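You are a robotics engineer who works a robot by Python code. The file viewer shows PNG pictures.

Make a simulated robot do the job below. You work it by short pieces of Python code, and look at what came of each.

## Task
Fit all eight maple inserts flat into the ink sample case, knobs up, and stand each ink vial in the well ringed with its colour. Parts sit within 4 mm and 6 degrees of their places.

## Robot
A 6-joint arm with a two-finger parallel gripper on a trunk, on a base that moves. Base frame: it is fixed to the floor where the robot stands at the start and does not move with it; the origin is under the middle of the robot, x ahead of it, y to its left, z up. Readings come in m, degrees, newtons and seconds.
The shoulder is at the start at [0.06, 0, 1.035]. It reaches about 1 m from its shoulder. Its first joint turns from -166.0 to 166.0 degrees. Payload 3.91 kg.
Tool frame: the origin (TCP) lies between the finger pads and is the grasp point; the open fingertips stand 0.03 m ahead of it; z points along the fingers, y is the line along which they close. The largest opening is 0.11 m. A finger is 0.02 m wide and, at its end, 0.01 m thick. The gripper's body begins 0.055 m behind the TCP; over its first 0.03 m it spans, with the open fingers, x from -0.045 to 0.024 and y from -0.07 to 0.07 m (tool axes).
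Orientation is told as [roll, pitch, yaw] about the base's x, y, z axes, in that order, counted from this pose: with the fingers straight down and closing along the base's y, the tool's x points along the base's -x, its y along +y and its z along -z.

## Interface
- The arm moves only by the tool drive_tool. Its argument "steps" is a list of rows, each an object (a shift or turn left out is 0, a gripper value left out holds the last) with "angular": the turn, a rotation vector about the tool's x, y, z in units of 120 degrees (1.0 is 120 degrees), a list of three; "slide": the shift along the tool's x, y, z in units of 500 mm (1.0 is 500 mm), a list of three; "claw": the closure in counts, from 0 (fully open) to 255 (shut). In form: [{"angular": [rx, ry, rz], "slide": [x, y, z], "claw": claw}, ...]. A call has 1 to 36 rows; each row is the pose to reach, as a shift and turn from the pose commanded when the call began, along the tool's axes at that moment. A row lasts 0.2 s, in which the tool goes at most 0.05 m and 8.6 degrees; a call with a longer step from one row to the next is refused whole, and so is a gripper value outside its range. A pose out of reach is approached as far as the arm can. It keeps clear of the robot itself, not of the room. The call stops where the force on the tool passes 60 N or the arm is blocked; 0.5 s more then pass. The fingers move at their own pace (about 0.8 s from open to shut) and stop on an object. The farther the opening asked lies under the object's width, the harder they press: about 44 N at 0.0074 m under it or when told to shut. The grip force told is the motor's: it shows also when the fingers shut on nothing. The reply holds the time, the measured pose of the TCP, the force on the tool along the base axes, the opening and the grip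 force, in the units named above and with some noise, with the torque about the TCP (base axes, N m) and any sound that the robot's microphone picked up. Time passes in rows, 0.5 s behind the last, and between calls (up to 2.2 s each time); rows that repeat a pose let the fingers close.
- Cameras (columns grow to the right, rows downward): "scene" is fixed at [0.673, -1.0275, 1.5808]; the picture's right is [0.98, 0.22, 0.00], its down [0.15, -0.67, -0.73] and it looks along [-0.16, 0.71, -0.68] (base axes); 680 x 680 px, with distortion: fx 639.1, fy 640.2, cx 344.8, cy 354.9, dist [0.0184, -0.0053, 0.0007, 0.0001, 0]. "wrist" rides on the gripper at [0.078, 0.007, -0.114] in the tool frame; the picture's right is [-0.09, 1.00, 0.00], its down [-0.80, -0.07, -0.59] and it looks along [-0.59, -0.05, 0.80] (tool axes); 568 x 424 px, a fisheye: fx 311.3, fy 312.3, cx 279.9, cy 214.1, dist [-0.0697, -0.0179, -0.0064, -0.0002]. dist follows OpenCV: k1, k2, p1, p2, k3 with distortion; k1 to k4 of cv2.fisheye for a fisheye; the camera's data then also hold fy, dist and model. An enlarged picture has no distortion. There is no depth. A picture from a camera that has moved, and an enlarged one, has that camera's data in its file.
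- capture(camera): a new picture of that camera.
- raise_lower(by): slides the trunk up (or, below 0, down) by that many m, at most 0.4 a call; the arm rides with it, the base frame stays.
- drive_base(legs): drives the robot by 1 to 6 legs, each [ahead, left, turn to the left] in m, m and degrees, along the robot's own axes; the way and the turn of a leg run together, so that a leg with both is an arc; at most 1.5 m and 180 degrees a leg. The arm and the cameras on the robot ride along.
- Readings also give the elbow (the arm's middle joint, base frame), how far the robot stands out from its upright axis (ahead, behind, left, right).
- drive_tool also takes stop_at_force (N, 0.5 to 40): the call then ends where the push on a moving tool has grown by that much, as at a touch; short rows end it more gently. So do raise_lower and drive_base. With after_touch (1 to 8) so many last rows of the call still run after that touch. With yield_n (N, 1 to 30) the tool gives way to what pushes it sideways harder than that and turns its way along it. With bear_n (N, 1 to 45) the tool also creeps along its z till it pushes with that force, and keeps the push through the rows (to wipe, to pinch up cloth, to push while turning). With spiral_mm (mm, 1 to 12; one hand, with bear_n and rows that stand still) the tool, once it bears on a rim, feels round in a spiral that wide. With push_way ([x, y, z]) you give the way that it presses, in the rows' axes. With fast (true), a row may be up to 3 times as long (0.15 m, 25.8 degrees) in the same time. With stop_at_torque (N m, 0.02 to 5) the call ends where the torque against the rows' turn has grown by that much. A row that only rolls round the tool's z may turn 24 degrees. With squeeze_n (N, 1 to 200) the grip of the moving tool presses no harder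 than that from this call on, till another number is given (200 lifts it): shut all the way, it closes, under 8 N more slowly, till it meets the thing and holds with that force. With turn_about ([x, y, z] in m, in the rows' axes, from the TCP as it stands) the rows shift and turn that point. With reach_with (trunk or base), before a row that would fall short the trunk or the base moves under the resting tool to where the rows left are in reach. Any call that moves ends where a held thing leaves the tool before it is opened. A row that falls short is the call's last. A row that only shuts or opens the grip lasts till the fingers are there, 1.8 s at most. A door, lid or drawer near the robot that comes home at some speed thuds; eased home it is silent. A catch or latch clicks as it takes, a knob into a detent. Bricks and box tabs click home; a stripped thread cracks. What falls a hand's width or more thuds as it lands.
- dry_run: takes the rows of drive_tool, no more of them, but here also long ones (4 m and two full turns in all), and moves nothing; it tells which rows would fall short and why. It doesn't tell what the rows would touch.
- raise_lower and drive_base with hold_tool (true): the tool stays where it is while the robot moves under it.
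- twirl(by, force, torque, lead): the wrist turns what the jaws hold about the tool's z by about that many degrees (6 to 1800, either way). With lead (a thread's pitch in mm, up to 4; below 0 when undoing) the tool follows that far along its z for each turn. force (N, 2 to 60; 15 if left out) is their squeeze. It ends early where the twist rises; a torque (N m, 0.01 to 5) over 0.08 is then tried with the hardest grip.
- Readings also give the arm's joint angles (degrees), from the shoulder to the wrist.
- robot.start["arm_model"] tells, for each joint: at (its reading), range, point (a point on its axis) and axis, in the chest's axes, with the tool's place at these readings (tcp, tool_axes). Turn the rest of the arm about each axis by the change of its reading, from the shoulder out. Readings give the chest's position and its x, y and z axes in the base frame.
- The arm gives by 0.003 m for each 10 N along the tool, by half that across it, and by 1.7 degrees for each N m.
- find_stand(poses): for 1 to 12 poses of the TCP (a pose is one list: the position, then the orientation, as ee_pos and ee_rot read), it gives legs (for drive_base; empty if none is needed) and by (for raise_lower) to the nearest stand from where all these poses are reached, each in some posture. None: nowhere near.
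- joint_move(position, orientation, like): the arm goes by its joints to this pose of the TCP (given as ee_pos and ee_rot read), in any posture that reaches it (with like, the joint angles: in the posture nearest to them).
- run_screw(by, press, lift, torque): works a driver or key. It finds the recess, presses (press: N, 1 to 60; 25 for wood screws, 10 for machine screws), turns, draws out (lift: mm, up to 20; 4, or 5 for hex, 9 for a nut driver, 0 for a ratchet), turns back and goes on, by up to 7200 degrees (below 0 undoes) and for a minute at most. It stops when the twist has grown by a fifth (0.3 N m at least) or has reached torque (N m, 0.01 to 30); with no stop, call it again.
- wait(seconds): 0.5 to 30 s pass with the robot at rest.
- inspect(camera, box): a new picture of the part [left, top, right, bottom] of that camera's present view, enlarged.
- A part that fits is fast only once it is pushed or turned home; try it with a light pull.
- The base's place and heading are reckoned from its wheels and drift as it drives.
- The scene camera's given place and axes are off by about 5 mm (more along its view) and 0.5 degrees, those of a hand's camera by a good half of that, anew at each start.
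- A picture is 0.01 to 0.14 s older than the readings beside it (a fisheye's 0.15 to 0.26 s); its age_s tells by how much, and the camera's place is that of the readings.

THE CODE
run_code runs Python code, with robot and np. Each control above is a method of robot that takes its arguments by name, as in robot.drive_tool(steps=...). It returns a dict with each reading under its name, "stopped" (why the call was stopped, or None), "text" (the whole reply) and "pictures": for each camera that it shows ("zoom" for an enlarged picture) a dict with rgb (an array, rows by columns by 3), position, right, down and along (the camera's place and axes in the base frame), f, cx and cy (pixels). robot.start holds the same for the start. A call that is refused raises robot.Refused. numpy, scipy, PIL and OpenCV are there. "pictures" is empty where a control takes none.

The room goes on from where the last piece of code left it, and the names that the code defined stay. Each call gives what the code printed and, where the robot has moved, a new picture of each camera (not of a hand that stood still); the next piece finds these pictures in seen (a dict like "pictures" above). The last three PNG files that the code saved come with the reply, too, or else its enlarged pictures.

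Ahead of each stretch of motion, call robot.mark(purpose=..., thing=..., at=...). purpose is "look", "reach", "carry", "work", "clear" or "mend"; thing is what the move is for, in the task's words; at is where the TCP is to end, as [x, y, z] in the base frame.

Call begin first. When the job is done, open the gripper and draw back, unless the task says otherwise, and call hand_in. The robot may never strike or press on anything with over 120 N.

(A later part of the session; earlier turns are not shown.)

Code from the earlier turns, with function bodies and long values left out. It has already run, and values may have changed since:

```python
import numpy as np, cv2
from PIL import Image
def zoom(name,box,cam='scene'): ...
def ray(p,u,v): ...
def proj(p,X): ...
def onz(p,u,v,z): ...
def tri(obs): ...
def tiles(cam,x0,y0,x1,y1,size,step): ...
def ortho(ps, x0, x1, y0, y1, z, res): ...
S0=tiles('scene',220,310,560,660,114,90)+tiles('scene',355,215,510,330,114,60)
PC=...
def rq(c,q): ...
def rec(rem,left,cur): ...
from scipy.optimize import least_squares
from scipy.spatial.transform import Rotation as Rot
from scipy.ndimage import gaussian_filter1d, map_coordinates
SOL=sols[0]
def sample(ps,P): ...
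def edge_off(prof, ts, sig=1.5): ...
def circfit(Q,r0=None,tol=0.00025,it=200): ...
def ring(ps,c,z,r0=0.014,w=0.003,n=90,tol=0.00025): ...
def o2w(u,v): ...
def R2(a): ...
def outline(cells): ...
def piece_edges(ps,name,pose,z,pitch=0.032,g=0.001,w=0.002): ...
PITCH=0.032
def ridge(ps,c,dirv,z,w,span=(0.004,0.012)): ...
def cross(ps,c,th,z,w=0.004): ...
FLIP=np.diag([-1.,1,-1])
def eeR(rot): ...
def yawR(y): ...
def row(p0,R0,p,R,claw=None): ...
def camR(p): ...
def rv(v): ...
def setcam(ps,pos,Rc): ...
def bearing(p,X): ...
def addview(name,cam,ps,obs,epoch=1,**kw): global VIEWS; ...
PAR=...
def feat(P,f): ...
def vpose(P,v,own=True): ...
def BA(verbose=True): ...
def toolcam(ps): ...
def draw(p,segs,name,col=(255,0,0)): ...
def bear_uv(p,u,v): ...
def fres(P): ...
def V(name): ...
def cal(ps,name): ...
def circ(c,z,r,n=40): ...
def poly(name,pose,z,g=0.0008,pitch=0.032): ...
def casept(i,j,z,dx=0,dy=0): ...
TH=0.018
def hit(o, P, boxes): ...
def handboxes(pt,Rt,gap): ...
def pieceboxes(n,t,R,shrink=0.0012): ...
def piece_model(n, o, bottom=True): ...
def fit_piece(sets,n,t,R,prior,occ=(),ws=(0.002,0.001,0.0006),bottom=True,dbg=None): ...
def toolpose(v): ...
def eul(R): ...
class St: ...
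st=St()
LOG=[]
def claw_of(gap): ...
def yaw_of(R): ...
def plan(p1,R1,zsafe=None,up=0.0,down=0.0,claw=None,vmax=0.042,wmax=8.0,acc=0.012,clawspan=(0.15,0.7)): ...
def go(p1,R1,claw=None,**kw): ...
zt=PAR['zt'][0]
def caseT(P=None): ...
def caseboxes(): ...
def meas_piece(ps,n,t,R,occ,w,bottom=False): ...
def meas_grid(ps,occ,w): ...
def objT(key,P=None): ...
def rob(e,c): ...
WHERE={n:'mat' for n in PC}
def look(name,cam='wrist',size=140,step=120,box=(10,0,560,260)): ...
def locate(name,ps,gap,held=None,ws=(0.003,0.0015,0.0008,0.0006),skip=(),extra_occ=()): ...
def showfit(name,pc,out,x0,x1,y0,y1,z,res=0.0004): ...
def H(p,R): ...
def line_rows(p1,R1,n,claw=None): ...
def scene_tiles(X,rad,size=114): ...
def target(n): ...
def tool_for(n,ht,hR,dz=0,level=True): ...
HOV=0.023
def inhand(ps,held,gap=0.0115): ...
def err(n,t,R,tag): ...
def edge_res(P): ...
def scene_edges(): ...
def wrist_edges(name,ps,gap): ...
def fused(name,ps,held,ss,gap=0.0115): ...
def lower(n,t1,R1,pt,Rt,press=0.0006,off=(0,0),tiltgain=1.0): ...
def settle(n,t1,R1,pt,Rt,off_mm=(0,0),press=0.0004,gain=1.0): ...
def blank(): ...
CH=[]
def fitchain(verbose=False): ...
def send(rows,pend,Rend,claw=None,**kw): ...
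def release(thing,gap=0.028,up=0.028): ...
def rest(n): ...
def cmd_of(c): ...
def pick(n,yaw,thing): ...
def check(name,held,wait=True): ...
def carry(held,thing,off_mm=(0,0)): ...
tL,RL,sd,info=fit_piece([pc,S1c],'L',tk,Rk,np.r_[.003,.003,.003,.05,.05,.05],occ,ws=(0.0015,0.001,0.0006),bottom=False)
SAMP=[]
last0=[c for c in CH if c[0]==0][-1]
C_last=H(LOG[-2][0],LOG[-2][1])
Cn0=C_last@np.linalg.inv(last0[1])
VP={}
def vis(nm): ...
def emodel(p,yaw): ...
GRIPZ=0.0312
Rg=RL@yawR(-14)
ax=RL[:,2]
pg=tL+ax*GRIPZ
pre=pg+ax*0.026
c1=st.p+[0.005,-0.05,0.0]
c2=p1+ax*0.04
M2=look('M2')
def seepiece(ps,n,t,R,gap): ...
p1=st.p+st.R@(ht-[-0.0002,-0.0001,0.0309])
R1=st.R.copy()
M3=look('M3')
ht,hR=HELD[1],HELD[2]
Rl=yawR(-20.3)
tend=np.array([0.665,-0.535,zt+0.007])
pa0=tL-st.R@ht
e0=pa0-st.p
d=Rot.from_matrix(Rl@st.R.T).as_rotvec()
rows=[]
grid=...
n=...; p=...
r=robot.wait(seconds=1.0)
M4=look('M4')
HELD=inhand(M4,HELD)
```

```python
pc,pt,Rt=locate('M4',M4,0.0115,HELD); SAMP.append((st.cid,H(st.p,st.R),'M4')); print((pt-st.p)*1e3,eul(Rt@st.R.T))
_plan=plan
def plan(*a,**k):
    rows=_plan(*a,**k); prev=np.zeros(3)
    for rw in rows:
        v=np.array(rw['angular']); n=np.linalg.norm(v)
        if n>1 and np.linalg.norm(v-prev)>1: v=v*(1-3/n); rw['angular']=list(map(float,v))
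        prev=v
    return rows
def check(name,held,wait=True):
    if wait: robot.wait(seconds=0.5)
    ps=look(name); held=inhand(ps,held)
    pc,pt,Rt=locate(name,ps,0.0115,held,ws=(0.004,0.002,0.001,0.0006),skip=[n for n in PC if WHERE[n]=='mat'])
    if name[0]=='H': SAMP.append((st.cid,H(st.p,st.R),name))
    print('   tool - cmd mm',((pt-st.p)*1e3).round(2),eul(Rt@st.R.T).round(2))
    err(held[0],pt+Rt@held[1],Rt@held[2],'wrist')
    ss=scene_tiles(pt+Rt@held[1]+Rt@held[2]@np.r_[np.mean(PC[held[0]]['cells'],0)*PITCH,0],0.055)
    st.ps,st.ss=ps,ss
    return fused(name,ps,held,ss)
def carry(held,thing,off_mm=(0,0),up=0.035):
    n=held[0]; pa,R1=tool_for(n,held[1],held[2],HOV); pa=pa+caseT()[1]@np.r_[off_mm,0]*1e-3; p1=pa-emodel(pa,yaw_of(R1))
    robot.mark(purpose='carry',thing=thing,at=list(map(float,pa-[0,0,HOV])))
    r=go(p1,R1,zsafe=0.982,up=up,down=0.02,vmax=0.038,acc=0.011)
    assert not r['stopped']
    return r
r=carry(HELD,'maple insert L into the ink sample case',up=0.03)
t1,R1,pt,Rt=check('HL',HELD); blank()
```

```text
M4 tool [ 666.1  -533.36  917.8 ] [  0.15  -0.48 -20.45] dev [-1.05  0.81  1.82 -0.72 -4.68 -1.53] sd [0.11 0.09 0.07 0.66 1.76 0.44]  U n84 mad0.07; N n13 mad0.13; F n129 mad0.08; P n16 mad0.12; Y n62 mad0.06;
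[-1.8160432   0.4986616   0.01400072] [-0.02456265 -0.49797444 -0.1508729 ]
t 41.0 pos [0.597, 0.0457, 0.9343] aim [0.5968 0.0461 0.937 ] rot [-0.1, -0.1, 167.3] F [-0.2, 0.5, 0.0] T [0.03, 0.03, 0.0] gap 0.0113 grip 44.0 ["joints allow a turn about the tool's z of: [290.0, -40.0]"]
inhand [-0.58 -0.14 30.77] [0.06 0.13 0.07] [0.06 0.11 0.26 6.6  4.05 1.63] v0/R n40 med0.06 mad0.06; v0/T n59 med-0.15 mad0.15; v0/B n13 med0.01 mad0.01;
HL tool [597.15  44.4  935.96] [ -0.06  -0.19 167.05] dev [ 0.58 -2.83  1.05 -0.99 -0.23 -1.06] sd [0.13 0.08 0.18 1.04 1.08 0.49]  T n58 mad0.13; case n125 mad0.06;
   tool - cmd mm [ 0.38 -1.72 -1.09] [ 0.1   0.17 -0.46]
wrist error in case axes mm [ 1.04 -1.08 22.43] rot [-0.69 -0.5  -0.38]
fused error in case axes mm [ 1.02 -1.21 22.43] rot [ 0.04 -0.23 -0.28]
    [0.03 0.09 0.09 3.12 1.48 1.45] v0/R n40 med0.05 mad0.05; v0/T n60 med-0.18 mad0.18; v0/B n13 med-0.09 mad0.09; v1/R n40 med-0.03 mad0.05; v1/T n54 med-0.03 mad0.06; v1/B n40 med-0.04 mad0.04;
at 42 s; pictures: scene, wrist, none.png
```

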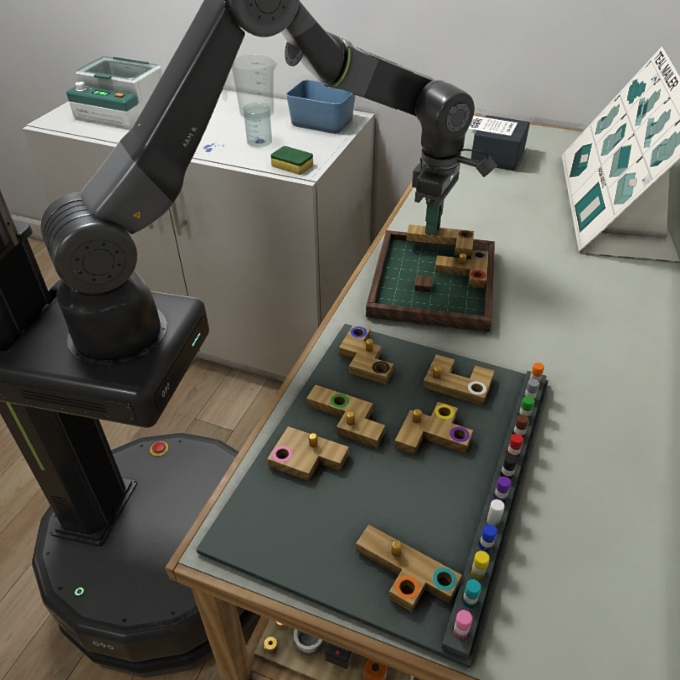

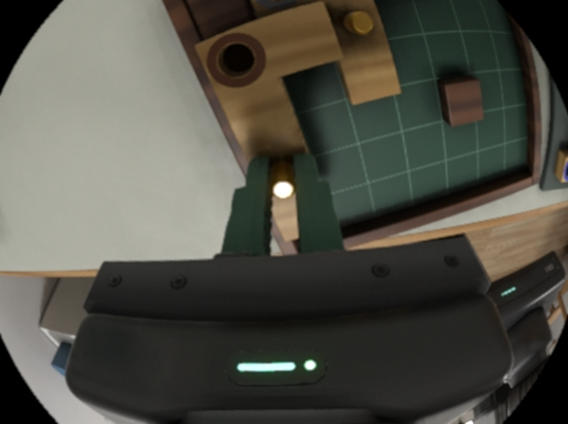

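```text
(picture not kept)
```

```python
def lower(n,t1,R1,pt,Rt,press=0.0005,off_mm=(0,0),g=(0.7,0.7,0.65)):
    tt,RR=target(n); tt=tt+caseT()[1]@np.r_[off_mm,0]*1e-3
    d=Rot.from_matrix(RR@R1.T).as_rotvec()*g; Q=rv(d)
    dp=tt-[0,0,press]+Q@(pt-t1)-pt; assert np.linalg.norm(dp[:2])<0.004 and -0.028<dp[2]<-0.015 and np.linalg.norm(d)<0.04,(dp,d)
    print('lower',(dp*1e3).round(2),np.degrees(d).round(2)); dz=-dp[2]
    zs=[0.0005,0.002]+list(np.linspace(0.002,dz,6)[1:])
    rows=[row(st.p,st.R,st.p+np.r_[dp[:2],-z],Q@st.R) for z in zs]
    return send(rows,st.p+dp,Q@st.R,stop_at_force=7)
def settle(n,t1,R1,pt,Rt,off_mm=(0,0),press=0.0003,gain=1.0):
    tt,RR=target(n); tt=tt+caseT()[1]@np.r_[off_mm,0]*1e-3
    d=Rot.from_matrix(RR@R1.T).as_rotvec()*[0,0,0.6]; Q=rv(d)
    dp=tt-[0,0,press]+Q@(pt-t1)-pt
    assert np.linalg.norm(dp)<0.003 and abs(d[2])<0.03
    print('settle',(dp*1e3).round(2),np.degrees(d).round(2))
    rows=[row(st.p,st.R,st.p+dp*[1,1,0],Q@st.R),row(st.p,st.R,st.p+dp,Q@st.R)]
    return send(rows,st.p+dp,Q@st.R)
HELD=('L',Rt.T@(t1-pt),Rt.T@R1)
r=lower('L',t1,R1,pt,Rt,off_mm=(0.1,0.15))
t1,R1,pt,Rt=check('DL',HELD); Image.fromarray(st.ss[0]['rgb']).save('a.png')
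```

```text
lower [ -0.88   1.34 -22.93] [-0.04  0.16  0.18]
t 43.3 pos [0.5956, 0.0475, 0.9124] aim [0.5959 0.0475 0.9141] rot [0.0, -0.2, 167.8] F [-0.1, 1.2, -0.4] T [-0.02, 0.02, 0.02] gap 0.0113 grip 44.1 ["joints allow a turn about the tool's z of: [290.0, -40.0]"]
inhand [-0.63 -0.25 30.76] [ 0.36  0.15 -0.21] [0.06 0.09 0.22 6.7  3.41 1.45] v0/R n40 med0.06 mad0.06; v0/T n60 med-0.17 mad0.17; v0/B n13 med-0.12 mad0.15;
DL tool [595.78  44.92 914.62] [  0.01  -0.29 167.54] dev [ 1.46 -3.5   1.84 -0.69  0.39 -0.39] sd [0.1  0.07 0.16 0.93 0.96 0.48]  T n58 mad0.11; case n124 mad0.06;
   tool - cmd mm [-0.1  -2.55  0.5 ] [ 0.09  0.12 -0.15]
wrist error in case axes mm [-0.38 -0.42  1.09] rot [-0.36 -0.27  0.  ]
fused error in case axes mm [-0.45 -0.49  1.02] rot [ 0.19 -0.19  0.06]
    [0.03 0.09 0.09 3.26 1.49 1.42] v0/R n40 med0.06 mad0.06; v0/T n59 med-0.19 mad0.19; v0/B n13 med-0.21 mad0.24; v1/R n40 med-0.04 mad0.07; v1/T n54 med-0.05 mad0.05; v1/B n29 med-0.01 mad0.03;
at 44 s; pictures: scene, wrist, a.png
```

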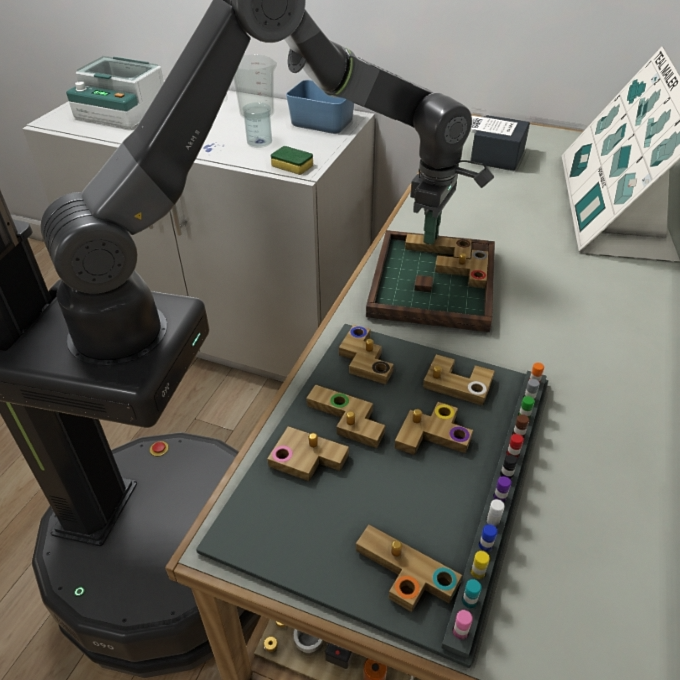

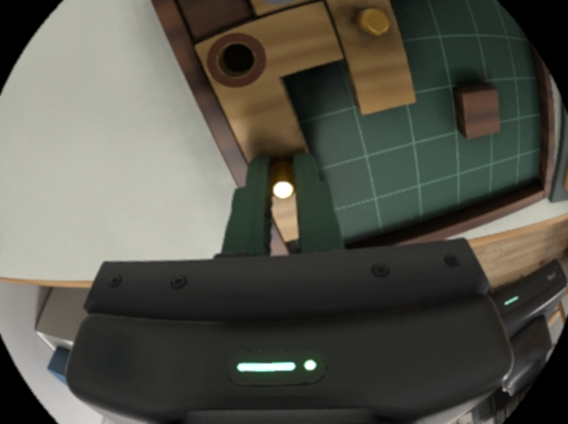

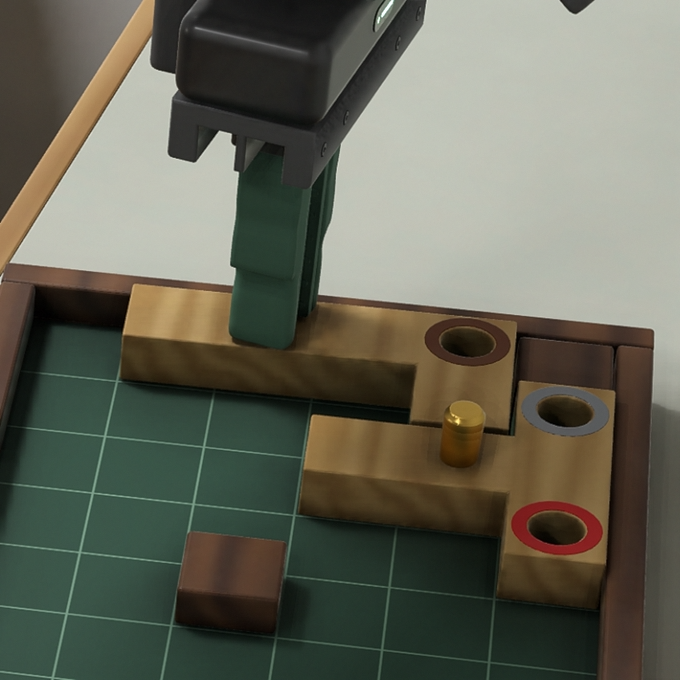

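```python
r=settle('L',t1,R1,pt,Rt,off_mm=(0.1,0.15))
t1,R1,pt,Rt=check('EL',HELD); blank()
```

```text
settle [ 0.52  0.66 -1.32] [-0.    0.   -0.03]
t 44.5 pos [0.5954, 0.0489, 0.9123] aim [0.5964 0.0481 0.9128] rot [0.0, -0.1, 167.8] F [-0.4, 0.1, 0.2] T [0.0, 0.01, 0.01] gap 0.0113 grip 43.3 ["joints allow a turn about the tool's z of: [290.0, -40.0]"]
inhand [-0.64 -0.18 30.77] [ 0.49  0.08 -0.22] [0.05 0.09 0.21 6.6  3.35 1.4 ] v0/R n40 med0.06 mad0.06; v0/T n60 med-0.15 mad0.15; v0/B n13 med-0.09 mad0.09;
EL tool [596.29  46.04 913.71] [  0.06  -0.28 167.52] dev [ 0.45 -3.62  1.45 -1.6   0.75 -1.65] sd [0.1  0.07 0.16 0.94 0.96 0.48]  T n58 mad0.11; case n123 mad0.06;
   tool - cmd mm [-0.11 -2.1   0.91] [ 0.04  0.13 -0.14]
wrist error in case axes mm [0.14 0.58 0.18] rot [-0.54 -0.19 -0.03]
fused error in case axes mm [0.08 0.5  0.14] rot [ 0.05 -0.06  0.02]
    [0.03 0.08 0.09 3.31 1.48 1.31] v0/R n40 med0.06 mad0.06; v0/T n60 med-0.19 mad0.19; v0/B n13 med-0.19 mad0.19; v1/R n40 med-0.03 mad0.07; v1/T n54 med-0.07 mad0.07; v1/B n29 med0.00 mad0.04;
at 45 s; pictures: scene, wrist, none.png
```

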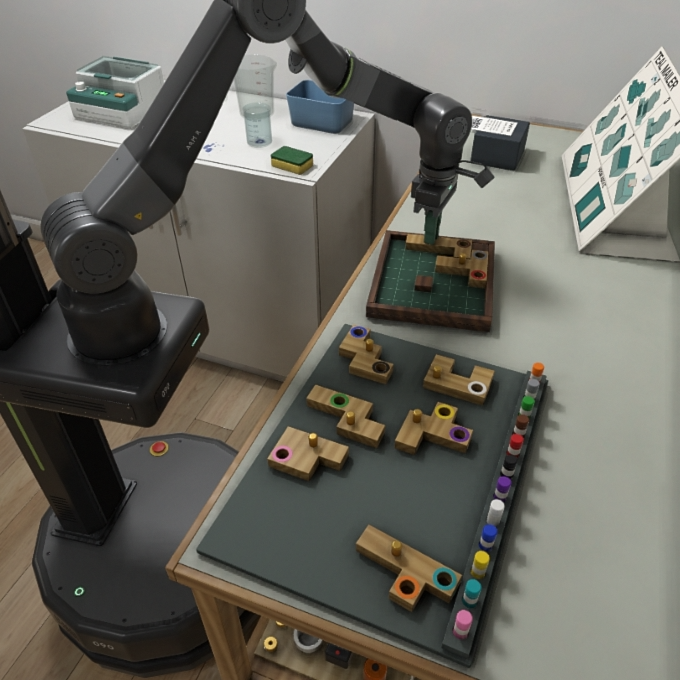

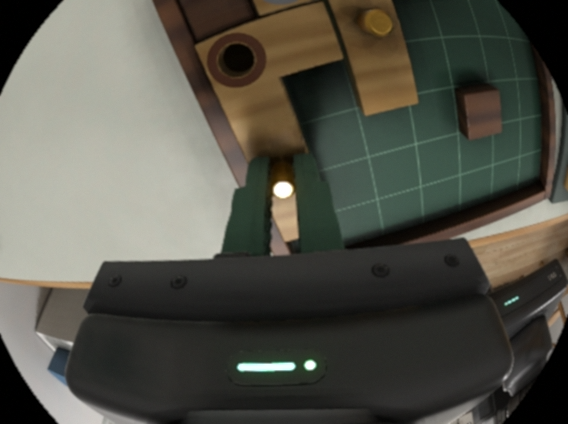

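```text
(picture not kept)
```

```python
def placed(n,t1,R1): PAR[('in',n)]=np.r_[t1[:2],np.radians(eul(R1)[2])]; WHERE[n]='in'
def go(p1,R1,claw=None,slow=0.007,**kw):
    p1=np.array(p1,float); kw['down']=max(kw.get('down',0)-slow,0.001)
    rows=plan(p1+[0,0,slow],R1,claw=claw,**kw)
    for z in (slow/2,0):
        rw=row(st.p,st.R,p1+[0,0,z],R1,claw); rw['angular']=rows[-1]['angular']; rows.append(rw)
    assert len(rows)<=36,len(rows)
    d=robot.dry_run(steps=rows)['text']; assert d.startswith('every row'),d
    return send(rows,p1,R1,claw)
def reach(n,yaw,thing):
    k=PAR[('mat',n)]; pa=np.r_[k[:2],PAR['zt'][0]+0.039]; R1=yawR(yaw); p1=pa-emodel(pa,yaw)
    robot.mark(purpose='reach',thing=thing,at=list(map(float,pa-[0,0,0.008])))
    r=go(p1,R1,zsafe=0.972,up=0.0,down=0.022,claw=claw_of(0.030)); assert not r['stopped']
    robot.wait(seconds=0.5); ps=look('R'+n); t0,R0p=objT(('mat',n))
    pc,pt,Rt=locate('R'+n,ps,0.03); SAMP.append((st.cid,H(st.p,st.R),'R'+n)); print('   tool - cmd mm',((pt-st.p)*1e3).round(2),eul(Rt@st.R.T).round(2))
    print('from map',(Rt.T@(t0-pt)*1e3).round(2))
    ht,hR=seepiece(ps,n,Rt.T@(t0-pt),Rt.T@R0p,0.03)
    return Rt.T@(t0-pt),hR,ht
def grip(n,ht,hR,depth=0.0309):
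    d=ht-[0,-0.0001,depth]; assert np.linalg.norm(d[:2])<0.004 and 0.004<d[2]<0.012,d
    p1=st.p+st.R@d; rows=[row(st.p,st.R,st.p+st.R@(d*[1,1,f]),st.R) for f in (0.5,1,1)]; rows.append(dict(rows[-1],claw=255))
    r=send(rows,p1,st.R.copy(),255); WHERE[n]='hand'
    held=inhand(look('G'+n),(n,np.array([0,0,depth]),hR)); print(eul(FLIP@held[2]).round(2)); return held
placed('L',t1,R1); r=release('maple insert L'); ss=rest('L')
hm,hR,ht=reach('N',112.7,'maple insert N (green well), by its knob'); blank()
```

```text
t 46.7 pos [0.5953, 0.0488, 0.9404] aim [0.5964 0.0481 0.9408] rot [0.1, -0.2, 167.8] F [-0.2, 0.6, -0.3] T [0.01, 0.01, 0.0] gap 0.0285 grip 0.1 ["joints allow a turn about the tool's z of: [290.0, -40.0]"]
rest error in case axes mm [ 0.09  0.41 -0.  ] rot [0.   0.01 0.07]
    [0.05 0.13 0.05 0.5  0.49 1.78] v0/R n40 med-0.01 mad0.05; v0/T n58 med-0.05 mad0.05;
t 51.4 pos [0.542, -0.4405, 0.9179] aim [ 0.545  -0.4417  0.9184] rot [-0.1, -0.2, 112.7] F [-0.2, -0.2, -0.2] T [0.02, 0.0, -0.01] gap 0.0302 grip 0.0 ["joints allow a turn about the tool's z of: [290.0, -50.0]"]
RN tool [ 543.39 -441.46  917.95] [ -0.08  -0.2  112.48] dev [ 0.6   0.32  0.57  0.09  0.26 -2.49] sd [0.12 0.08 0.1  1.36 1.17 0.49]  U n62 mad0.05; N n52 mad0.07; F n128 mad0.08; P n112 mad0.10;
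   tool - cmd mm [-1.62  0.22 -0.42] [ 0.22  0.01 -0.22]
from map [ 0.36 -0.7  39.31]
in tool frame [ 0.48 -0.61 38.99] [-0.1  -0.33 -0.01] [0.18 0.12 0.35 6.74 4.85 2.63] v0/R n24 med-0.03 mad0.03; v0/T n28 med-0.04 mad0.06; v0/B n21 med-0.02 mad0.02;
at 52 s; pictures: scene, wrist, none.png
```

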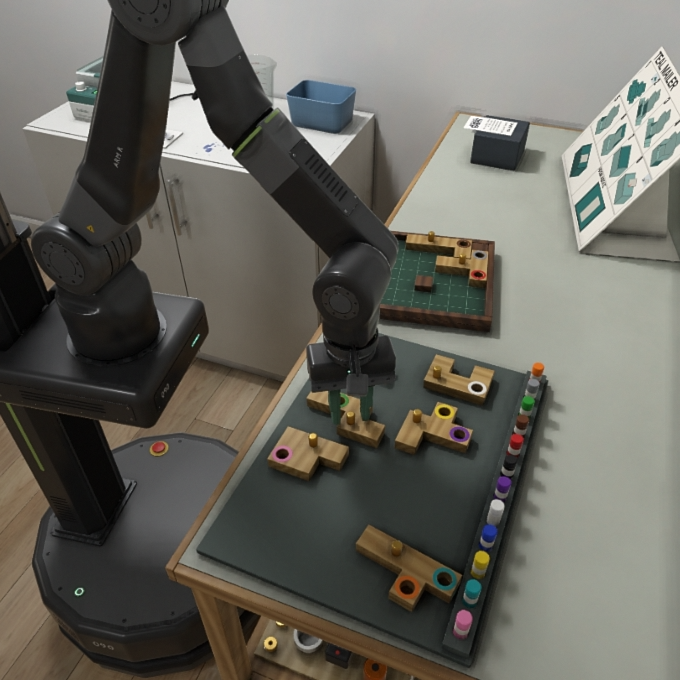

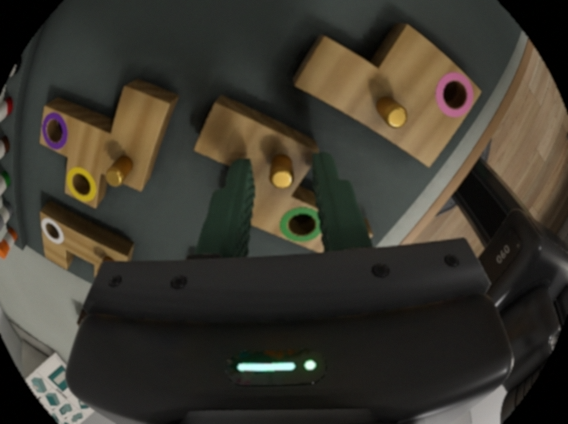

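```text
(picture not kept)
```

```python
HELD=grip('N',hm,hR,0.0310); blank()
```

```text
t 53.6 pos [0.5431, -0.4427, 0.9098] aim [ 0.5457 -0.4418  0.9101] rot [0.0, -0.3, 112.7] F [-0.9, 0.3, -0.1] T [0.0, 0.0, 0.02] gap 0.0113 grip 44.0 ['mean force: [-0.18, 0.02, -0.18]', "joints allow a turn about the tool's z of: [290.0, -50.0]"]
inhand [-0.27 -0.01 31.52] [-0.21 -0.16 -0.24] [0.2  0.13 0.39 9.05 6.67 3.16] v0/R n10 med-0.01 mad0.02; v0/T n18 med-0.03 mad0.04; v0/B n25 med-0.02 mad0.03;
[  -0.52   -0.53 -123.7 ]
at 54 s; pictures: scene, wrist, none.png
```

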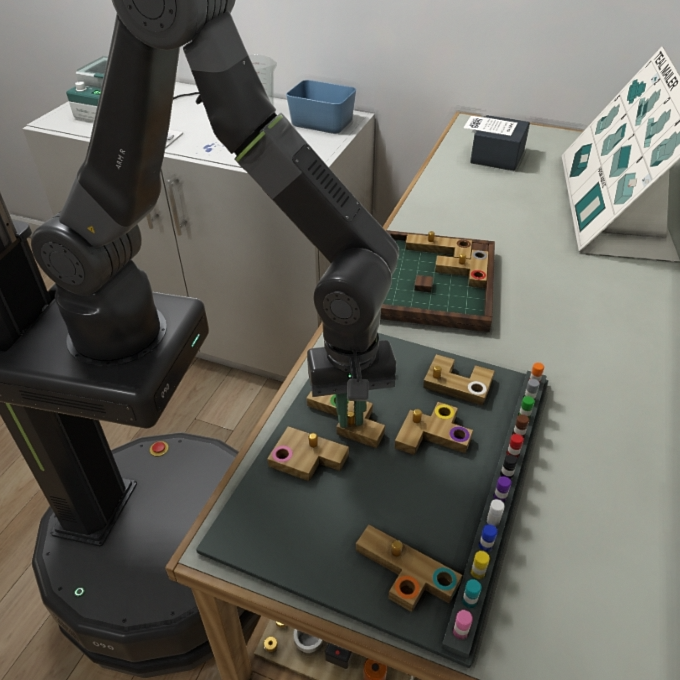

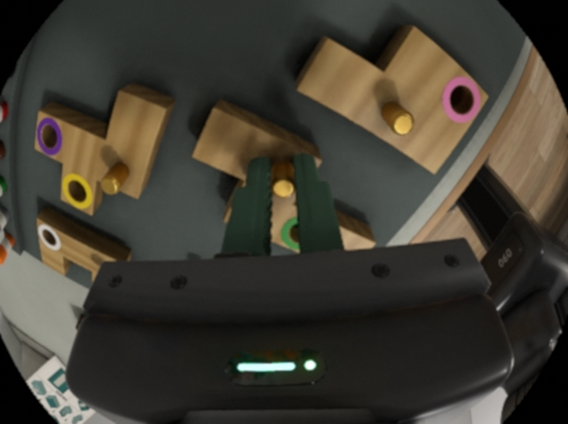

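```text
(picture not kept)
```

```python
r=carry(HELD,'maple insert N into the ink sample case',off_mm=(0.15,-0.15))
t1,R1,pt,Rt=check('HN',HELD); Image.fromarray(st.ss[0]['rgb']).save('a.png')
```

```text
t 57.5 pos [0.6645, -0.0791, 0.9369] aim [ 0.6653 -0.0788  0.9379] rot [0.1, 0.4, 125.6] F [0.1, -0.3, -0.4] T [-0.02, -0.05, 0.01] gap 0.0113 grip 44.2 ["joints allow a turn about the tool's z of: [270.0, -70.0]"]
inhand [-0.14  0.02 31.25] [-0.14 -0.12 -0.01] [0.19 0.13 0.37 9.04 6.5  3.1 ] v0/R n10 med-0.00 mad0.04; v0/T n18 med-0.03 mad0.03; v0/B n25 med-0.02 mad0.07;
HN tool [664.63 -80.42 937.1 ] [  0.03   0.09 125.41] dev [-0.65 -1.8   0.66  1.91 -0.14 -1.21] sd [0.11 0.15 0.15 1.98 1.45 0.58]  T n44 mad0.09; case n71 mad0.05;
   tool - cmd mm [-0.67 -1.64 -0.76] [-0.09 -0.03 -0.47]
wrist error in case axes mm [ 0.26 -0.67 23.08] rot [-0.75 -0.69 -0.47]
fused error in case axes mm [ 0.34 -0.51 22.48] rot [-0.39 -0.2  -0.27]
    [0.07 0.13 0.14 3.53 2.62 2.14] v0/R n10 med0.01 mad0.03; v0/T n18 med-0.10 mad0.11; v0/B n25 med-0.09 mad0.09; v1/R n28 med0.01 mad0.04; v1/T n42 med-0.05 mad0.07; v1/B n45 med-0.02 mad0.05;
at 58 s; pictures: scene, wrist, a.png
```

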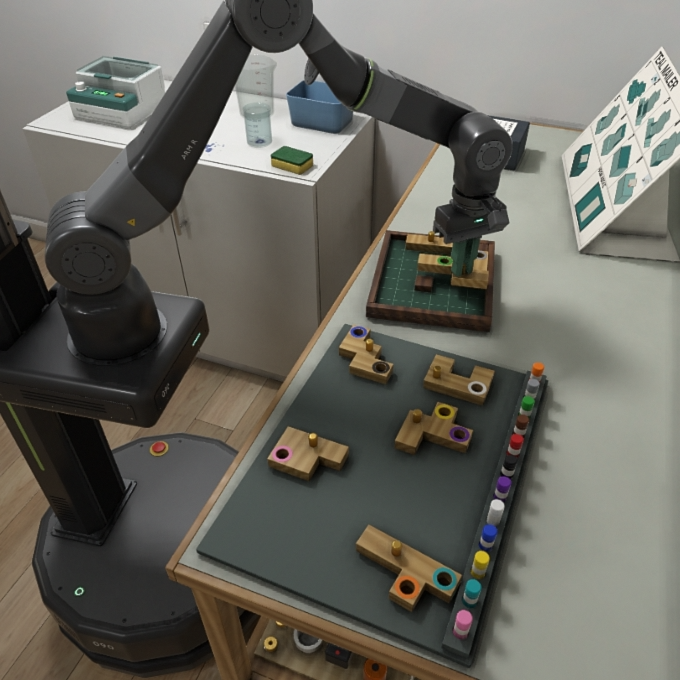

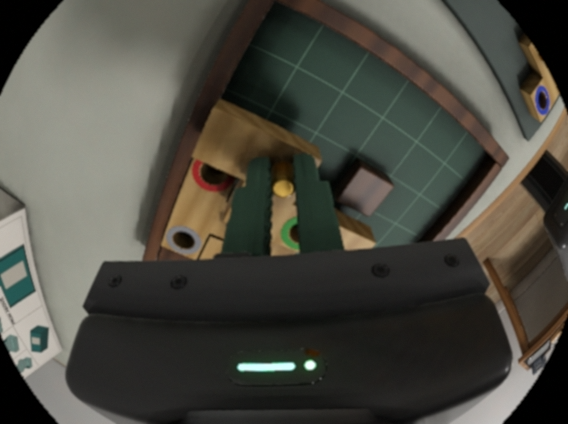

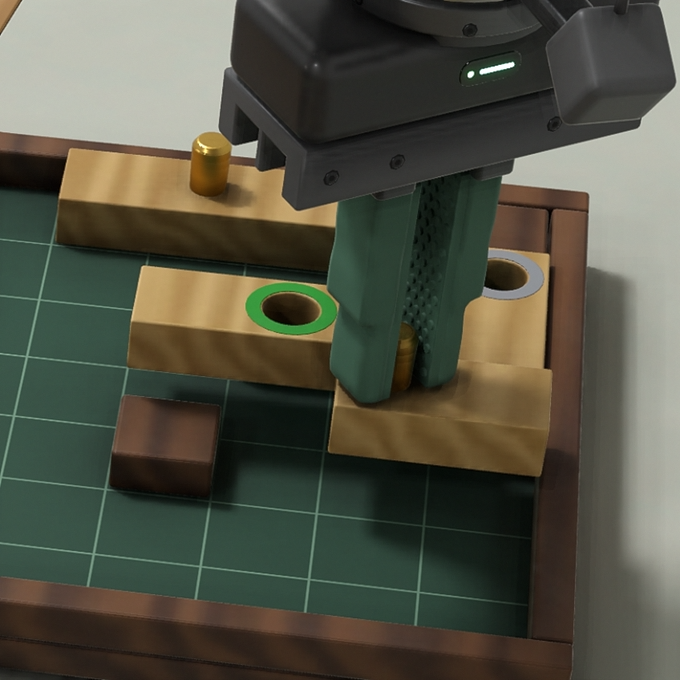

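```python
HELD=('N',Rt.T@(t1-pt),Rt.T@R1)
r=lower('N',t1,R1,pt,Rt,press=0.0009,off_mm=(0.25,-0.15),g=(0.3,0.3,0.65))
t1,R1,pt,Rt=check('DN',HELD); Image.fromarray(st.ss[0]['rgb']).save('a.png')
```

```text
lower [ -0.06   0.29 -23.38] [0.11 0.06 0.17]
t 59.8 pos [0.6635, -0.0785, 0.9142] aim [ 0.6652 -0.0785  0.9145] rot [-0.1, -0.1, 126.2] F [0.3, 1.0, 2.9] T [-0.02, -0.01, 0.02] gap 0.0113 grip 43.5 ["joints allow a turn about the tool's z of: [270.0, -70.0]"]
inhand [-0.24 -0.02 31.57] [-0.18 -0.2  -0.07] [0.19 0.14 0.37 9.18 6.97 3.19] v0/R n10 med-0.00 mad0.01; v0/T n18 med-0.01 mad0.02; v0/B n19 med-0.01 mad0.02;
DN tool [664.17 -78.84 913.77] [  0.23  -0.32 125.94] dev [-1.6  -1.73  0.42 -3.45  4.76 -0.17] sd [0.09 0.14 0.16 2.39 1.63 0.75]  T n35 mad0.09; case n59 mad0.05;
   tool - cmd mm [-1.06 -0.35 -0.71] [ 0.01  0.31 -0.11]
wrist error in case axes mm [-0.38  1.16 -0.57] rot [-0.33 -0.01  0.2 ]
fused error in case axes mm [-0.25  0.8   0.15] rot [-0.08 -0.08  0.1 ]
    [0.07 0.13 0.14 3.63 2.93 2.29] v0/R n10 med-0.06 mad0.14; v0/T n18 med0.10 mad0.10; v0/B n19 med0.07 mad0.07; v1/R n29 med-0.00 mad0.05; v1/T n42 med-0.04 mad0.05; v1/B n35 med0.07 mad0.08;
at 60 s; pictures: scene, wrist, a.png
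```

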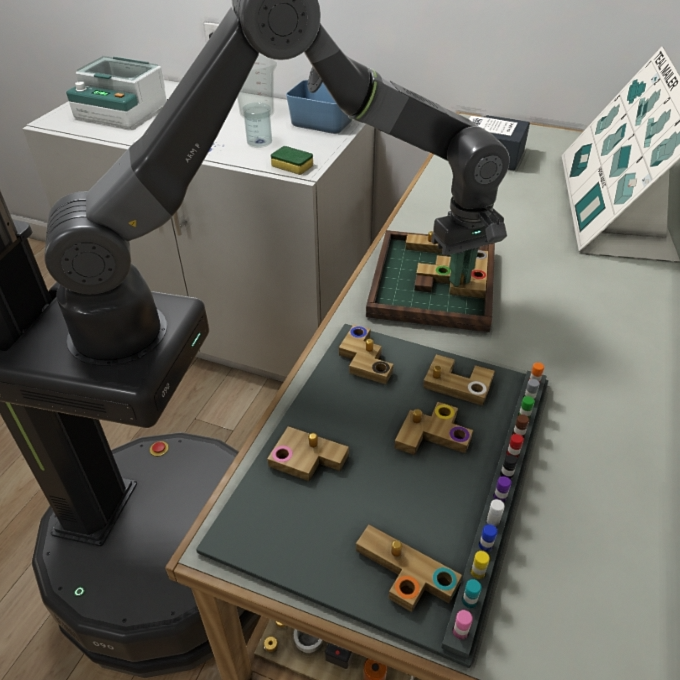

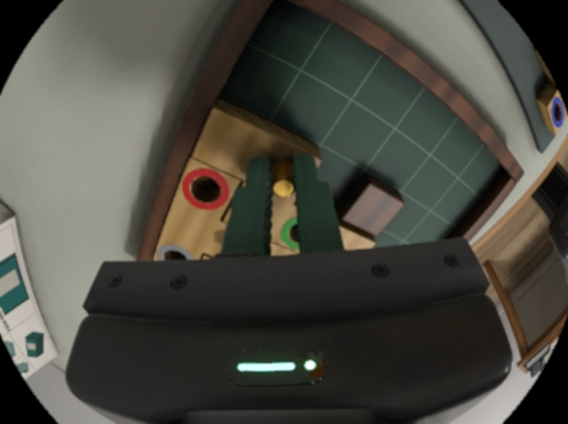

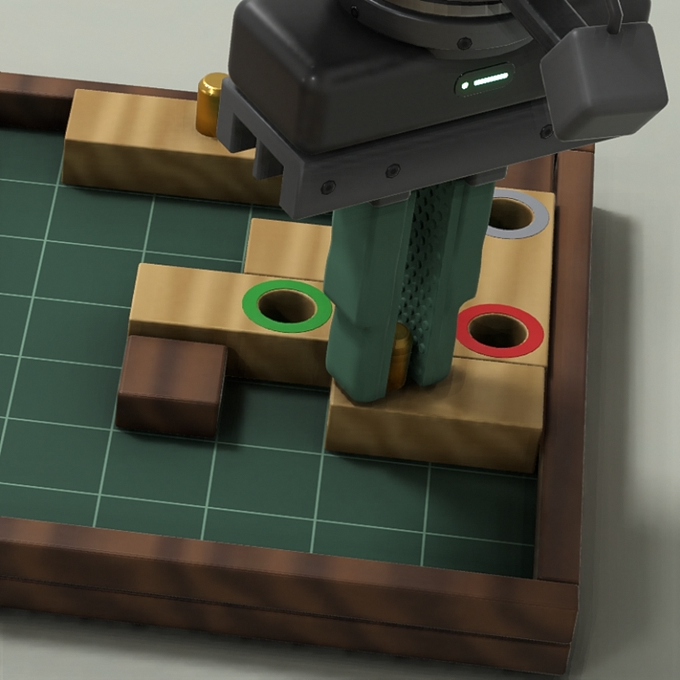

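```python
AM=robot.start['arm_model']; JI=[0,1,3,4,5,6]
def fk(q):
    M=np.eye(4)
    for i,qq in zip(JI,q):
        R=rv(np.array(AM['axis'][i])/np.linalg.norm(AM['axis'][i])*np.radians(qq-AM['at'][i])); p=np.array(AM['point'][i]); M=M@H(p-R@p,R)
    U,_,Vt=np.linalg.svd(np.array(AM['tool_axes']).T)
    return M@H(AM['tcp'],U@Vt)
CHEST=H([0.046,-0.314,1.0355],rv([0,0.0013,-0.002]))
def ik(p,R,q0):
    def f(q):
        M=CHEST@fk(q); return np.r_[(M[:3,3]-p)*10,Rot.from_matrix(M[:3,:3]@R.T).as_rotvec()]
    return least_squares(f,q0,xtol=1e-12,ftol=1e-12).x
prev=None
for i,(p,R,ep,er,ja) in enumerate(LOG):
    q=np.array(ja)[JI]; qc=ik(p,R,q)
    print(i,'cmd',qc.round(2),'read-cmd',(q-qc).round(2),'dq',None if prev is None else (qc-prev).round(2)); prev=qc
IDX={'HL':None}
for i,(p,R,*_ ) in enumerate(LOG): pass
n=len(LOG)
for nm,i in (('M4',n-9),('HL',n-8),('DL',n-7),('EL',n-6),('RN',n-4),('HN',n-2),('DN',n-1)):
    p,R,ep,er,ja=LOG[i]; q=np.array(ja)[JI]; qv=ik(*toolpose(V(nm)),q); print(nm,i,'vis-cmd',(qv-ik(p,R,q)).round(2),'vis-read',(qv-q).round(2))
blank()
```

```text
0 cmd [  31.46   38.04   89.78    0.07   52.16 -111.61] read-cmd [ 0.04 -0.24  0.22 -0.17  0.34  0.11] dq None
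1 cmd [  31.45   40.87   90.78    0.07   48.32 -111.61] read-cmd [ 0.15 -0.27  0.42 -0.17 -0.32  0.01] dq [-0.    2.83  1.    0.   -3.84 -0.  ]
2 cmd [-34.15  53.59  59.32  -0.01  67.04  31.55] read-cmd [-0.05 -0.29  0.88 -0.29 -0.44  0.25] dq [-65.6   12.72 -31.46  -0.08  18.71 143.16]
3 cmd [-34.3   55.07  60.65  -0.16  64.16  31.63] read-cmd [ 0.3   0.13 -0.35  0.36  0.34 -0.83] dq [-0.15  1.48  1.33 -0.15 -2.87  0.08]
4 cmd [-34.19  55.18  60.48   0.05  64.22  31.35] read-cmd [ 0.09  0.02 -0.28  0.05  0.38  0.05] dq [ 0.11  0.11 -0.17  0.2   0.06 -0.28]
5 cmd [-34.21  53.22  59.26   0.22  67.41  31.43] read-cmd [ 0.11 -0.02 -0.16 -0.12  0.39  0.07] dq [-0.02 -1.96 -1.22  0.17  3.19  0.08]
6 cmd [ 17.12  52.46  66.87   0.05  60.63 -97.26] read-cmd [-0.02 -0.46  0.53  0.05 -0.03  0.26] dq [  51.33   -0.76    7.61   -0.17   -6.78 -128.68]
7 cmd [  2.97  40.37  75.27  -0.04  64.23 -46.07] read-cmd [ 0.03 -0.27  0.33 -0.06 -0.03  0.17] dq [-14.15 -12.09   8.4   -0.09   3.6   51.19]
8 cmd [ 23.09  54.48  57.53  25.68  77.56 -11.09] read-cmd [ 0.31 -0.38  0.77  0.02 -0.66 -0.21] dq [ 20.11  14.1  -17.74  25.71  13.33  34.98]
9 cmd [ 21.92  55.75  59.    26.2   74.63 -11.33] read-cmd [ 0.18 -0.25  0.8   0.1  -0.33 -0.17] dq [-1.17  1.28  1.47  0.52 -2.94 -0.24]
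10 cmd [15.1  52.02 66.6   0.05 61.34  5.07] read-cmd [ 0.2  -0.32  0.6  -0.05 -0.54 -0.07] dq [ -6.82  -3.74   7.6  -26.15 -13.29  16.4 ]
11 cmd [ -42.47   51.06   64.8    -0.02   64.08 -125.14] read-cmd [ 0.27  0.04  0.1   0.12 -0.18  0.14] dq [ -57.57   -0.96   -1.8    -0.07    2.74 -130.21]
12 cmd [ -42.59   52.9    65.46    0.07   61.73 -125.24] read-cmd [ 0.29 -0.2   0.24  0.03 -0.13 -0.16] dq [-0.12  1.84  0.66  0.09 -2.35 -0.1 ]
13 cmd [ -42.6    53.09   65.32    0.07   61.68 -125.2 ] read-cmd [ 0.2  -0.19  0.18  0.03 -0.08 -0.1 ] dq [-0.01  0.19 -0.14  0.   -0.05  0.05]
14 cmd [ -42.6    50.94   64.32    0.07   64.83 -125.19] read-cmd [ 0.2  -0.24  0.18  0.03 -0.03 -0.11] dq [-0.   -2.15 -1.   -0.    3.15  0.  ]
15 cmd [   7.98   37.78   95.25    0.05   46.92 -120.82] read-cmd [ 0.02 -0.18  0.45  0.15 -0.32  0.12] dq [ 50.58 -13.15  30.94  -0.02 -17.91   4.37]
16 cmd [   7.98   38.76   95.4     0.05   45.79 -120.82] read-cmd [ 0.12 -0.16  0.3   0.15  0.01  0.02] dq [-0.    0.98  0.15  0.   -1.12 -0.  ]
17 cmd [-29.02  50.78  65.2   -0.    63.96 -96.96] read-cmd [ 0.02 -0.18  0.4  -0.3  -0.26  0.56] dq [-37.    12.02 -30.2   -0.05  18.17  23.86]
18 cmd [-29.01  52.61  65.97   0.15  61.37 -97.22] read-cmd [ 0.11 -0.11  0.23  0.05 -0.17  0.02] dq [ 0.02  1.82  0.78  0.15 -2.6  -0.26]
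M4 10 vis-cmd [ 0.04 -0.39  0.77  0.12 -0.87  0.06] vis-read [-0.17 -0.07  0.17  0.17 -0.33  0.12]
HL 11 vis-cmd [ 0.21  0.03  0.11  0.21 -0.08  0.16] vis-read [-0.06 -0.01  0.01  0.09  0.1   0.01]
DL 12 vis-cmd [ 0.22 -0.2   0.28  0.17 -0.05 -0.16] vis-read [-0.07 -0.    0.04  0.14  0.08 -0.  ]
EL 13 vis-cmd [ 0.18 -0.19  0.19  0.13  0.07 -0.1 ] vis-read [-0.03  0.    0.01  0.1   0.15  0.  ]
RN 15 vis-cmd [ 0.1  -0.08  0.21  0.3  -0.09 -0.08] vis-read [ 0.08  0.1  -0.24  0.15  0.23 -0.2 ]
HN 17 vis-cmd [ 0.07 -0.08  0.32 -0.11 -0.23  0.44] vis-read [ 0.05  0.11 -0.08  0.19  0.04 -0.12]
DN 18 vis-cmd [ 0.03  0.04  0.02  0.18  0.2  -0.01] vis-read [-0.07  0.15 -0.21  0.13  0.37 -0.04]
at 60 s; pictures: none.png
```

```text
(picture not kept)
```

```python
def wall_meas(pc,side):
    t,Rc=caseT(); s=np.linspace(0.1,0.9,40)
    base,n={'-x':(np.c_[0*s,s*7*PITCH],[-1,0]),'+x':(np.c_[0*s+6*PITCH,s*7*PITCH],[1,0]),'-y':(np.c_[s*6*PITCH,0*s],[0,-1]),'+y':(np.c_[s*5*PITCH,0*s+7*PITCH],[0,1]),
      'b-y':(np.c_[(2+s)*PITCH,0*s+2*PITCH],[0,1]),'b+x':(np.c_[0*s+3*PITCH,(2+s)*PITCH],[-1,0])}[side]
    ts=np.arange(-0.003,0.004,0.0001); L=base[:,None,:]+ts[None,:,None]*np.array(n); P=t+np.concatenate([L,0*L[:,:,:1]],2)@Rc.T
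    I=sample(pc,P); c=(I[:,:,1]-I[:,:,0])/(I.sum(2)+10); m=np.nanmedian(c,0); g=gaussian_filter1d(m,1.5,order=1)
    return round(ts[np.nanargmin(g)]*1e3,2)
pc=cal(st.ps,'DN')
print([(s,wall_meas(pc,s)) for s in('-x','-y','+x')],[(s,wall_meas(cal(S0,'S0'),s)) for s in('+y','-x','b-y')])
def offsets():
    names=[n for n in PC if WHERE[n]!='in']; own={c:n for n,(q,k,cs) in SOL.items() for c in cs}; Rc=caseT()[1][:2,:2]
    def disp(n,pt,x):
        if n is None: return np.zeros(2)
        if n in names: i=names.index(n); return x[2*i:2*i+2]
        tt,RR=target(n); k=PAR[('in',n)]; a=(k[2]-np.radians(eul(RR)[2])+np.pi)%(2*np.pi)-np.pi; r=(np.array(pt)-SOL[n][1])*32
        return Rc.T@(k[:2]-tt[:2])*1e3+a*np.array([-r[1],r[0]])
    pairs=[(n,own.get((c[0]+d[0],c[1]+d[1])),np.array(c)+0.5*np.array(d),np.array(d)) for c,n in own.items() if n in names for d in((1,0),(-1,0),(0,1),(0,-1)) if own.get((c[0]+d[0],c[1]+d[1]))!=n]
    gaps=lambda x:np.array([1.5+(disp(m,p,x)-disp(n,p,x))@d for n,m,p,d in pairs])
    s=least_squares(lambda x:np.exp(-gaps(x)/0.6),np.zeros(2*len(names))); g=gaps(s.x)
    out={n:s.x[2*i:2*i+2].round(2) for i,n in enumerate(names)}; print(out,'min gap',g.min().round(2)); return out
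placed('N',t1,R1); r=release('maple insert N'); ss=rest('N'); OFF=offsets()
hm,hR,ht=reach('F',150,'maple insert F (yellow and purple wells), by its knob'); blank()
```

```text
[('-x', np.float64(-0.1)), ('-y', np.float64(1.0)), ('+x', np.float64(0.7))] [('+y', np.float64(0.2)), ('-x', np.float64(-0.0)), ('b-y', np.float64(1.9))]
t 62.8 pos [0.6655, -0.0781, 0.9422] aim [ 0.6652 -0.0785  0.9425] rot [0.0, -0.1, 126.2] F [0.7, 0.0, -0.3] T [0.01, 0.03, 0.01] gap 0.0281 grip 0.1 ["joints allow a turn about the tool's z of: [270.0, -70.0]"]
rest error in case axes mm [-0.14  0.9   0.  ] rot [ 0.   -0.    0.25]
    [0.07 0.12 0.05 0.5  0.49 2.19] v0/R n30 med-0.01 mad0.04; v0/T n56 med-0.02 mad0.05;
{'W': array([0.05, 0.33]), 'U': array([-0.08,  0.11]), 'F': array([-0.02,  0.15]), 'P': array([0.1 , 0.13]), 'Y': array([-0.06,  0.29])} min gap 1.17
t 66.4 pos [0.6339, -0.4163, 0.9168] aim [ 0.6369 -0.4161  0.9179] rot [0.3, 0.0, 149.9] F [-0.4, 0.2, -0.2] T [0.0, 0.03, -0.02] gap 0.0299 grip 0.0 ["joints allow a turn about the tool's z of: [320.0, -10.0]"]
RF tool [ 634.48 -416.77  917.81] [  0.31  -0.13 149.68] dev [-0.55 -1.03  0.23  0.42  0.49 -0.08] sd [0.11 0.09 0.12 1.13 2.36 0.65]  U n99 mad0.10; F n135 mad0.10; P n13 mad0.12; Y n20 mad0.01;
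   tool - cmd mm [-2.47 -0.7  -0.04] [-0.2   0.26 -0.32]
from map [ 0.66 -1.21 39.16]
in tool frame [ 0.57 -1.33 39.36] [-0.27 -0.17 -0.14] [0.06 0.06 0.15 2.86 4.66 1.27] v0/R n80 med0.08 mad0.08; v0/T n55 med-0.07 mad0.08; v0/B n35 med-0.22 mad0.22;
at 67 s; pictures: scene, wrist, none.png
```

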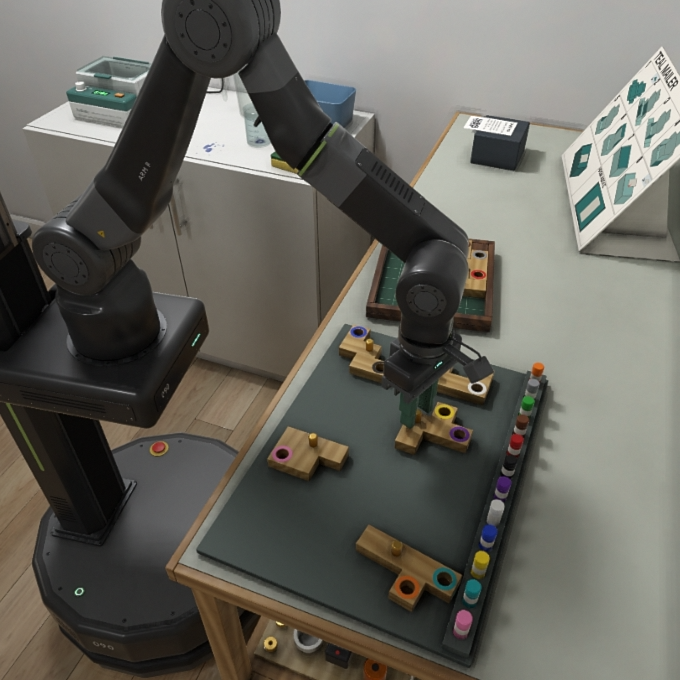

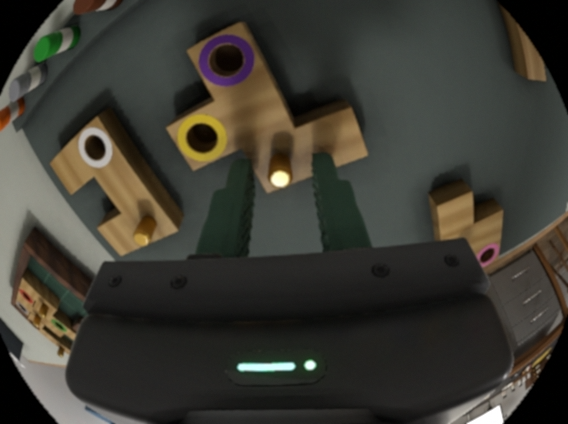

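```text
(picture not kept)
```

```python
HELD=grip('F',hm,hR,0.0308)
def lift(held,thing,dz=0.010):
    n=held[0]; pa,R1=tool_for(n,held[1],held[2],0)
    robot.mark(purpose='carry',thing=thing,at=list(map(float,pa)))
    p1=st.p+[0,0,dz]; r=send(line_rows(p1,st.R,2),p1,st.R.copy()); robot.wait(seconds=0.5)
    return inhand(look('U'+n),held)
HELD=lift(HELD,'maple insert F into the ink sample case'); blank()
```

```text
t 68.3 pos [0.6374, -0.4152, 0.9086] aim [ 0.6381 -0.4154  0.9095] rot [0.3, 0.0, 149.9] F [0.7, 0.2, -0.2] T [0.02, -0.03, -0.03] gap 0.0112 grip 44.1 ['mean force: [-0.06, 0.07, 0.15]', "joints allow a turn about the tool's z of: [320.0, -10.0]"]
inhand [-0.61 -0.02 30.74] [-0.05 -0.2  -0.56] [0.06 0.06 0.14 2.65 4.58 1.27] v0/R n80 med0.08 mad0.08; v0/T n52 med-0.06 mad0.06; v0/B n35 med-0.20 mad0.20;
[  -0.07   -0.59 -161.19]
t 69.0 pos [0.6353, -0.4161, 0.9183] aim [ 0.6381 -0.4154  0.9195] rot [0.3, -0.1, 149.9] F [0.7, 0.2, -0.6] T [0.01, 0.01, 0.02] gap 0.0113 grip 43.8 ["joints allow a turn about the tool's z of: [320.0, -10.0]"]
inhand [-0.61 -0.01 30.75] [-0.04 -0.1  -0.  ] [0.06 0.06 0.14 2.67 4.66 1.28] v0/R n80 med0.08 mad0.08; v0/T n52 med-0.06 mad0.06; v0/B n35 med-0.24 mad0.24;
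at 70 s; pictures: scene, wrist, none.png
```

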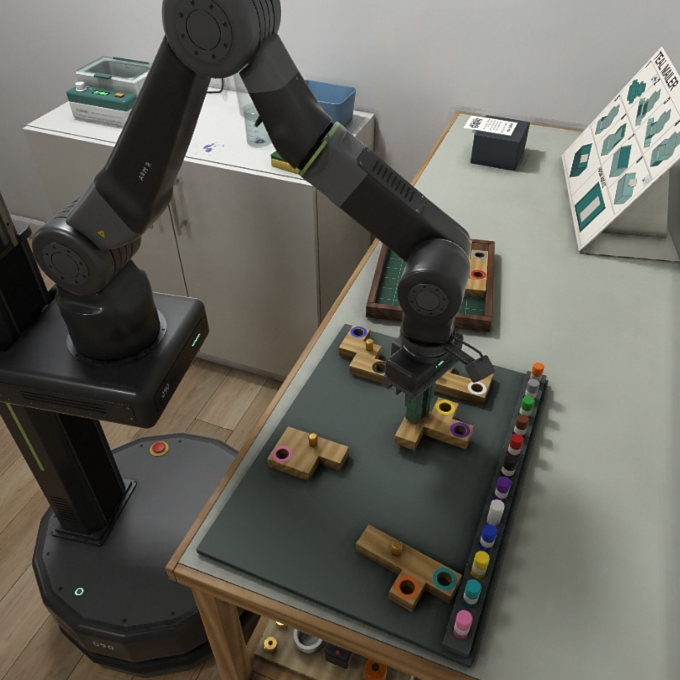

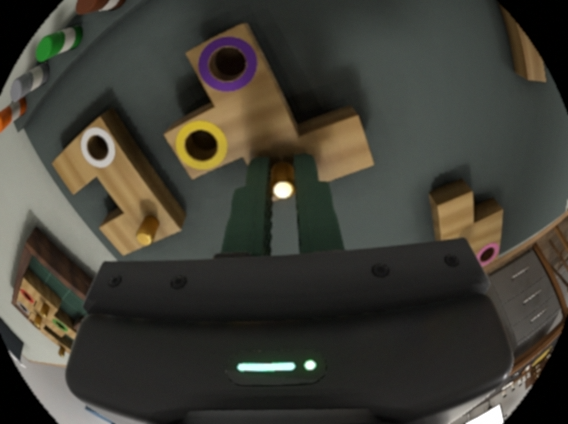

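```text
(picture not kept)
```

```python
def jerr():
    q=np.array(st.last['joint angles'])[JI]; return q-ik(st.p,st.R,q)
def yaw_cmd(des):
    e7=jerr()[5]+0.03
    if abs(des)<0.13: return 0.0
    dy=des-e7-0.08*np.sign(des)
    if dy*des>0 and abs(dy)>0.06: return dy
    return 0.08*np.sign(des) if abs(e7+0.16*np.sign(des)-des)<abs(des) else 0.0
def lower(n,t1,R1,pt,Rt,press=0.0007,off_mm=(0,0)):
    tt,RR=target(n); tt=tt+caseT()[1]@np.r_[off_mm,0]*1e-3
    des=np.degrees(Rot.from_matrix(RR@R1.T).as_rotvec()[2]); dy=yaw_cmd(des); Q=rv([0,0,np.radians(dy)])
    dp=tt-[0,0,press]-t1; assert np.linalg.norm(dp[:2])<0.004 and -0.028<dp[2]<-0.015 and abs(dy)<2,(dp,dy)
    print('lower',(dp*1e3).round(2),'yaw wanted %.2f ordered %.2f'%(des,dy),'joint err',jerr().round(2)); dz=-dp[2]
    zs=[0.0005,0.002]+list(np.linspace(0.002,dz,6)[1:])
    rows=[row(st.p,st.R,st.p+np.r_[dp[:2],-z],Q@st.R) for z in zs]
    r=send(rows,st.p+dp,Q@st.R,stop_at_force=7); print('joint err',jerr().round(2)); return r
r=carry(HELD,'maple insert F into the ink sample case',off_mm=OFF['F'],up=0.025)
t1,R1,pt,Rt=check('HF',HELD); print(jerr().round(2)); Image.fromarray(st.ss[0]['rgb']).save('a.png')
```

```text
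t 75.9 pos [0.6325, -0.1103, 0.9376] aim [ 0.6337 -0.1116  0.9373] rot [-0.3, 0.1, -16.6] F [0.0, 0.2, -1.3] T [0.0, 0.01, 0.06] gap 0.0113 grip 44.6 ["joints allow a turn about the tool's z of: [120.0, -210.0]"]
inhand [-0.61 -0.04 30.86] [-0.12 -0.01  0.01] [0.06 0.06 0.15 2.73 4.43 1.27] v0/R n80 med0.04 mad0.05; v0/T n52 med-0.11 mad0.11; v0/B n35 med-0.19 mad0.19;
HF tool [ 632.49 -112.55  936.48] [ -0.14   0.03 -16.92] dev [-0.51 -1.12  0.68  3.26  0.39 -4.18] sd [0.16 0.12 0.2  1.65 1.44 0.71]  N n33 mad0.08; L n40 mad0.18; T n80 mad0.24; case n50 mad0.07;
   tool - cmd mm [-1.2  -0.98 -0.85] [-0.13  0.07 -0.3 ]
wrist error in case axes mm [-0.48  0.08 22.85] rot [ 0.11  0.78 -0.29]
fused error in case axes mm [-0.47  0.23 23.25] rot [-0.56  0.3  -0.27]
    [0.03 0.06 0.09 1.79 1.74 1.04] v0/R n80 med0.10 mad0.10; v0/T n52 med0.05 mad0.10; v0/B n35 med-0.28 mad0.28; v1/R n80 med0.01 mad0.12; v1/T n44 med-0.04 mad0.04; v1/B n36 med-0.06 mad0.07;
[ 0.06  0.06  0.06 -0.1   0.13  0.22]
at 76 s; pictures: scene, wrist, a.png
```

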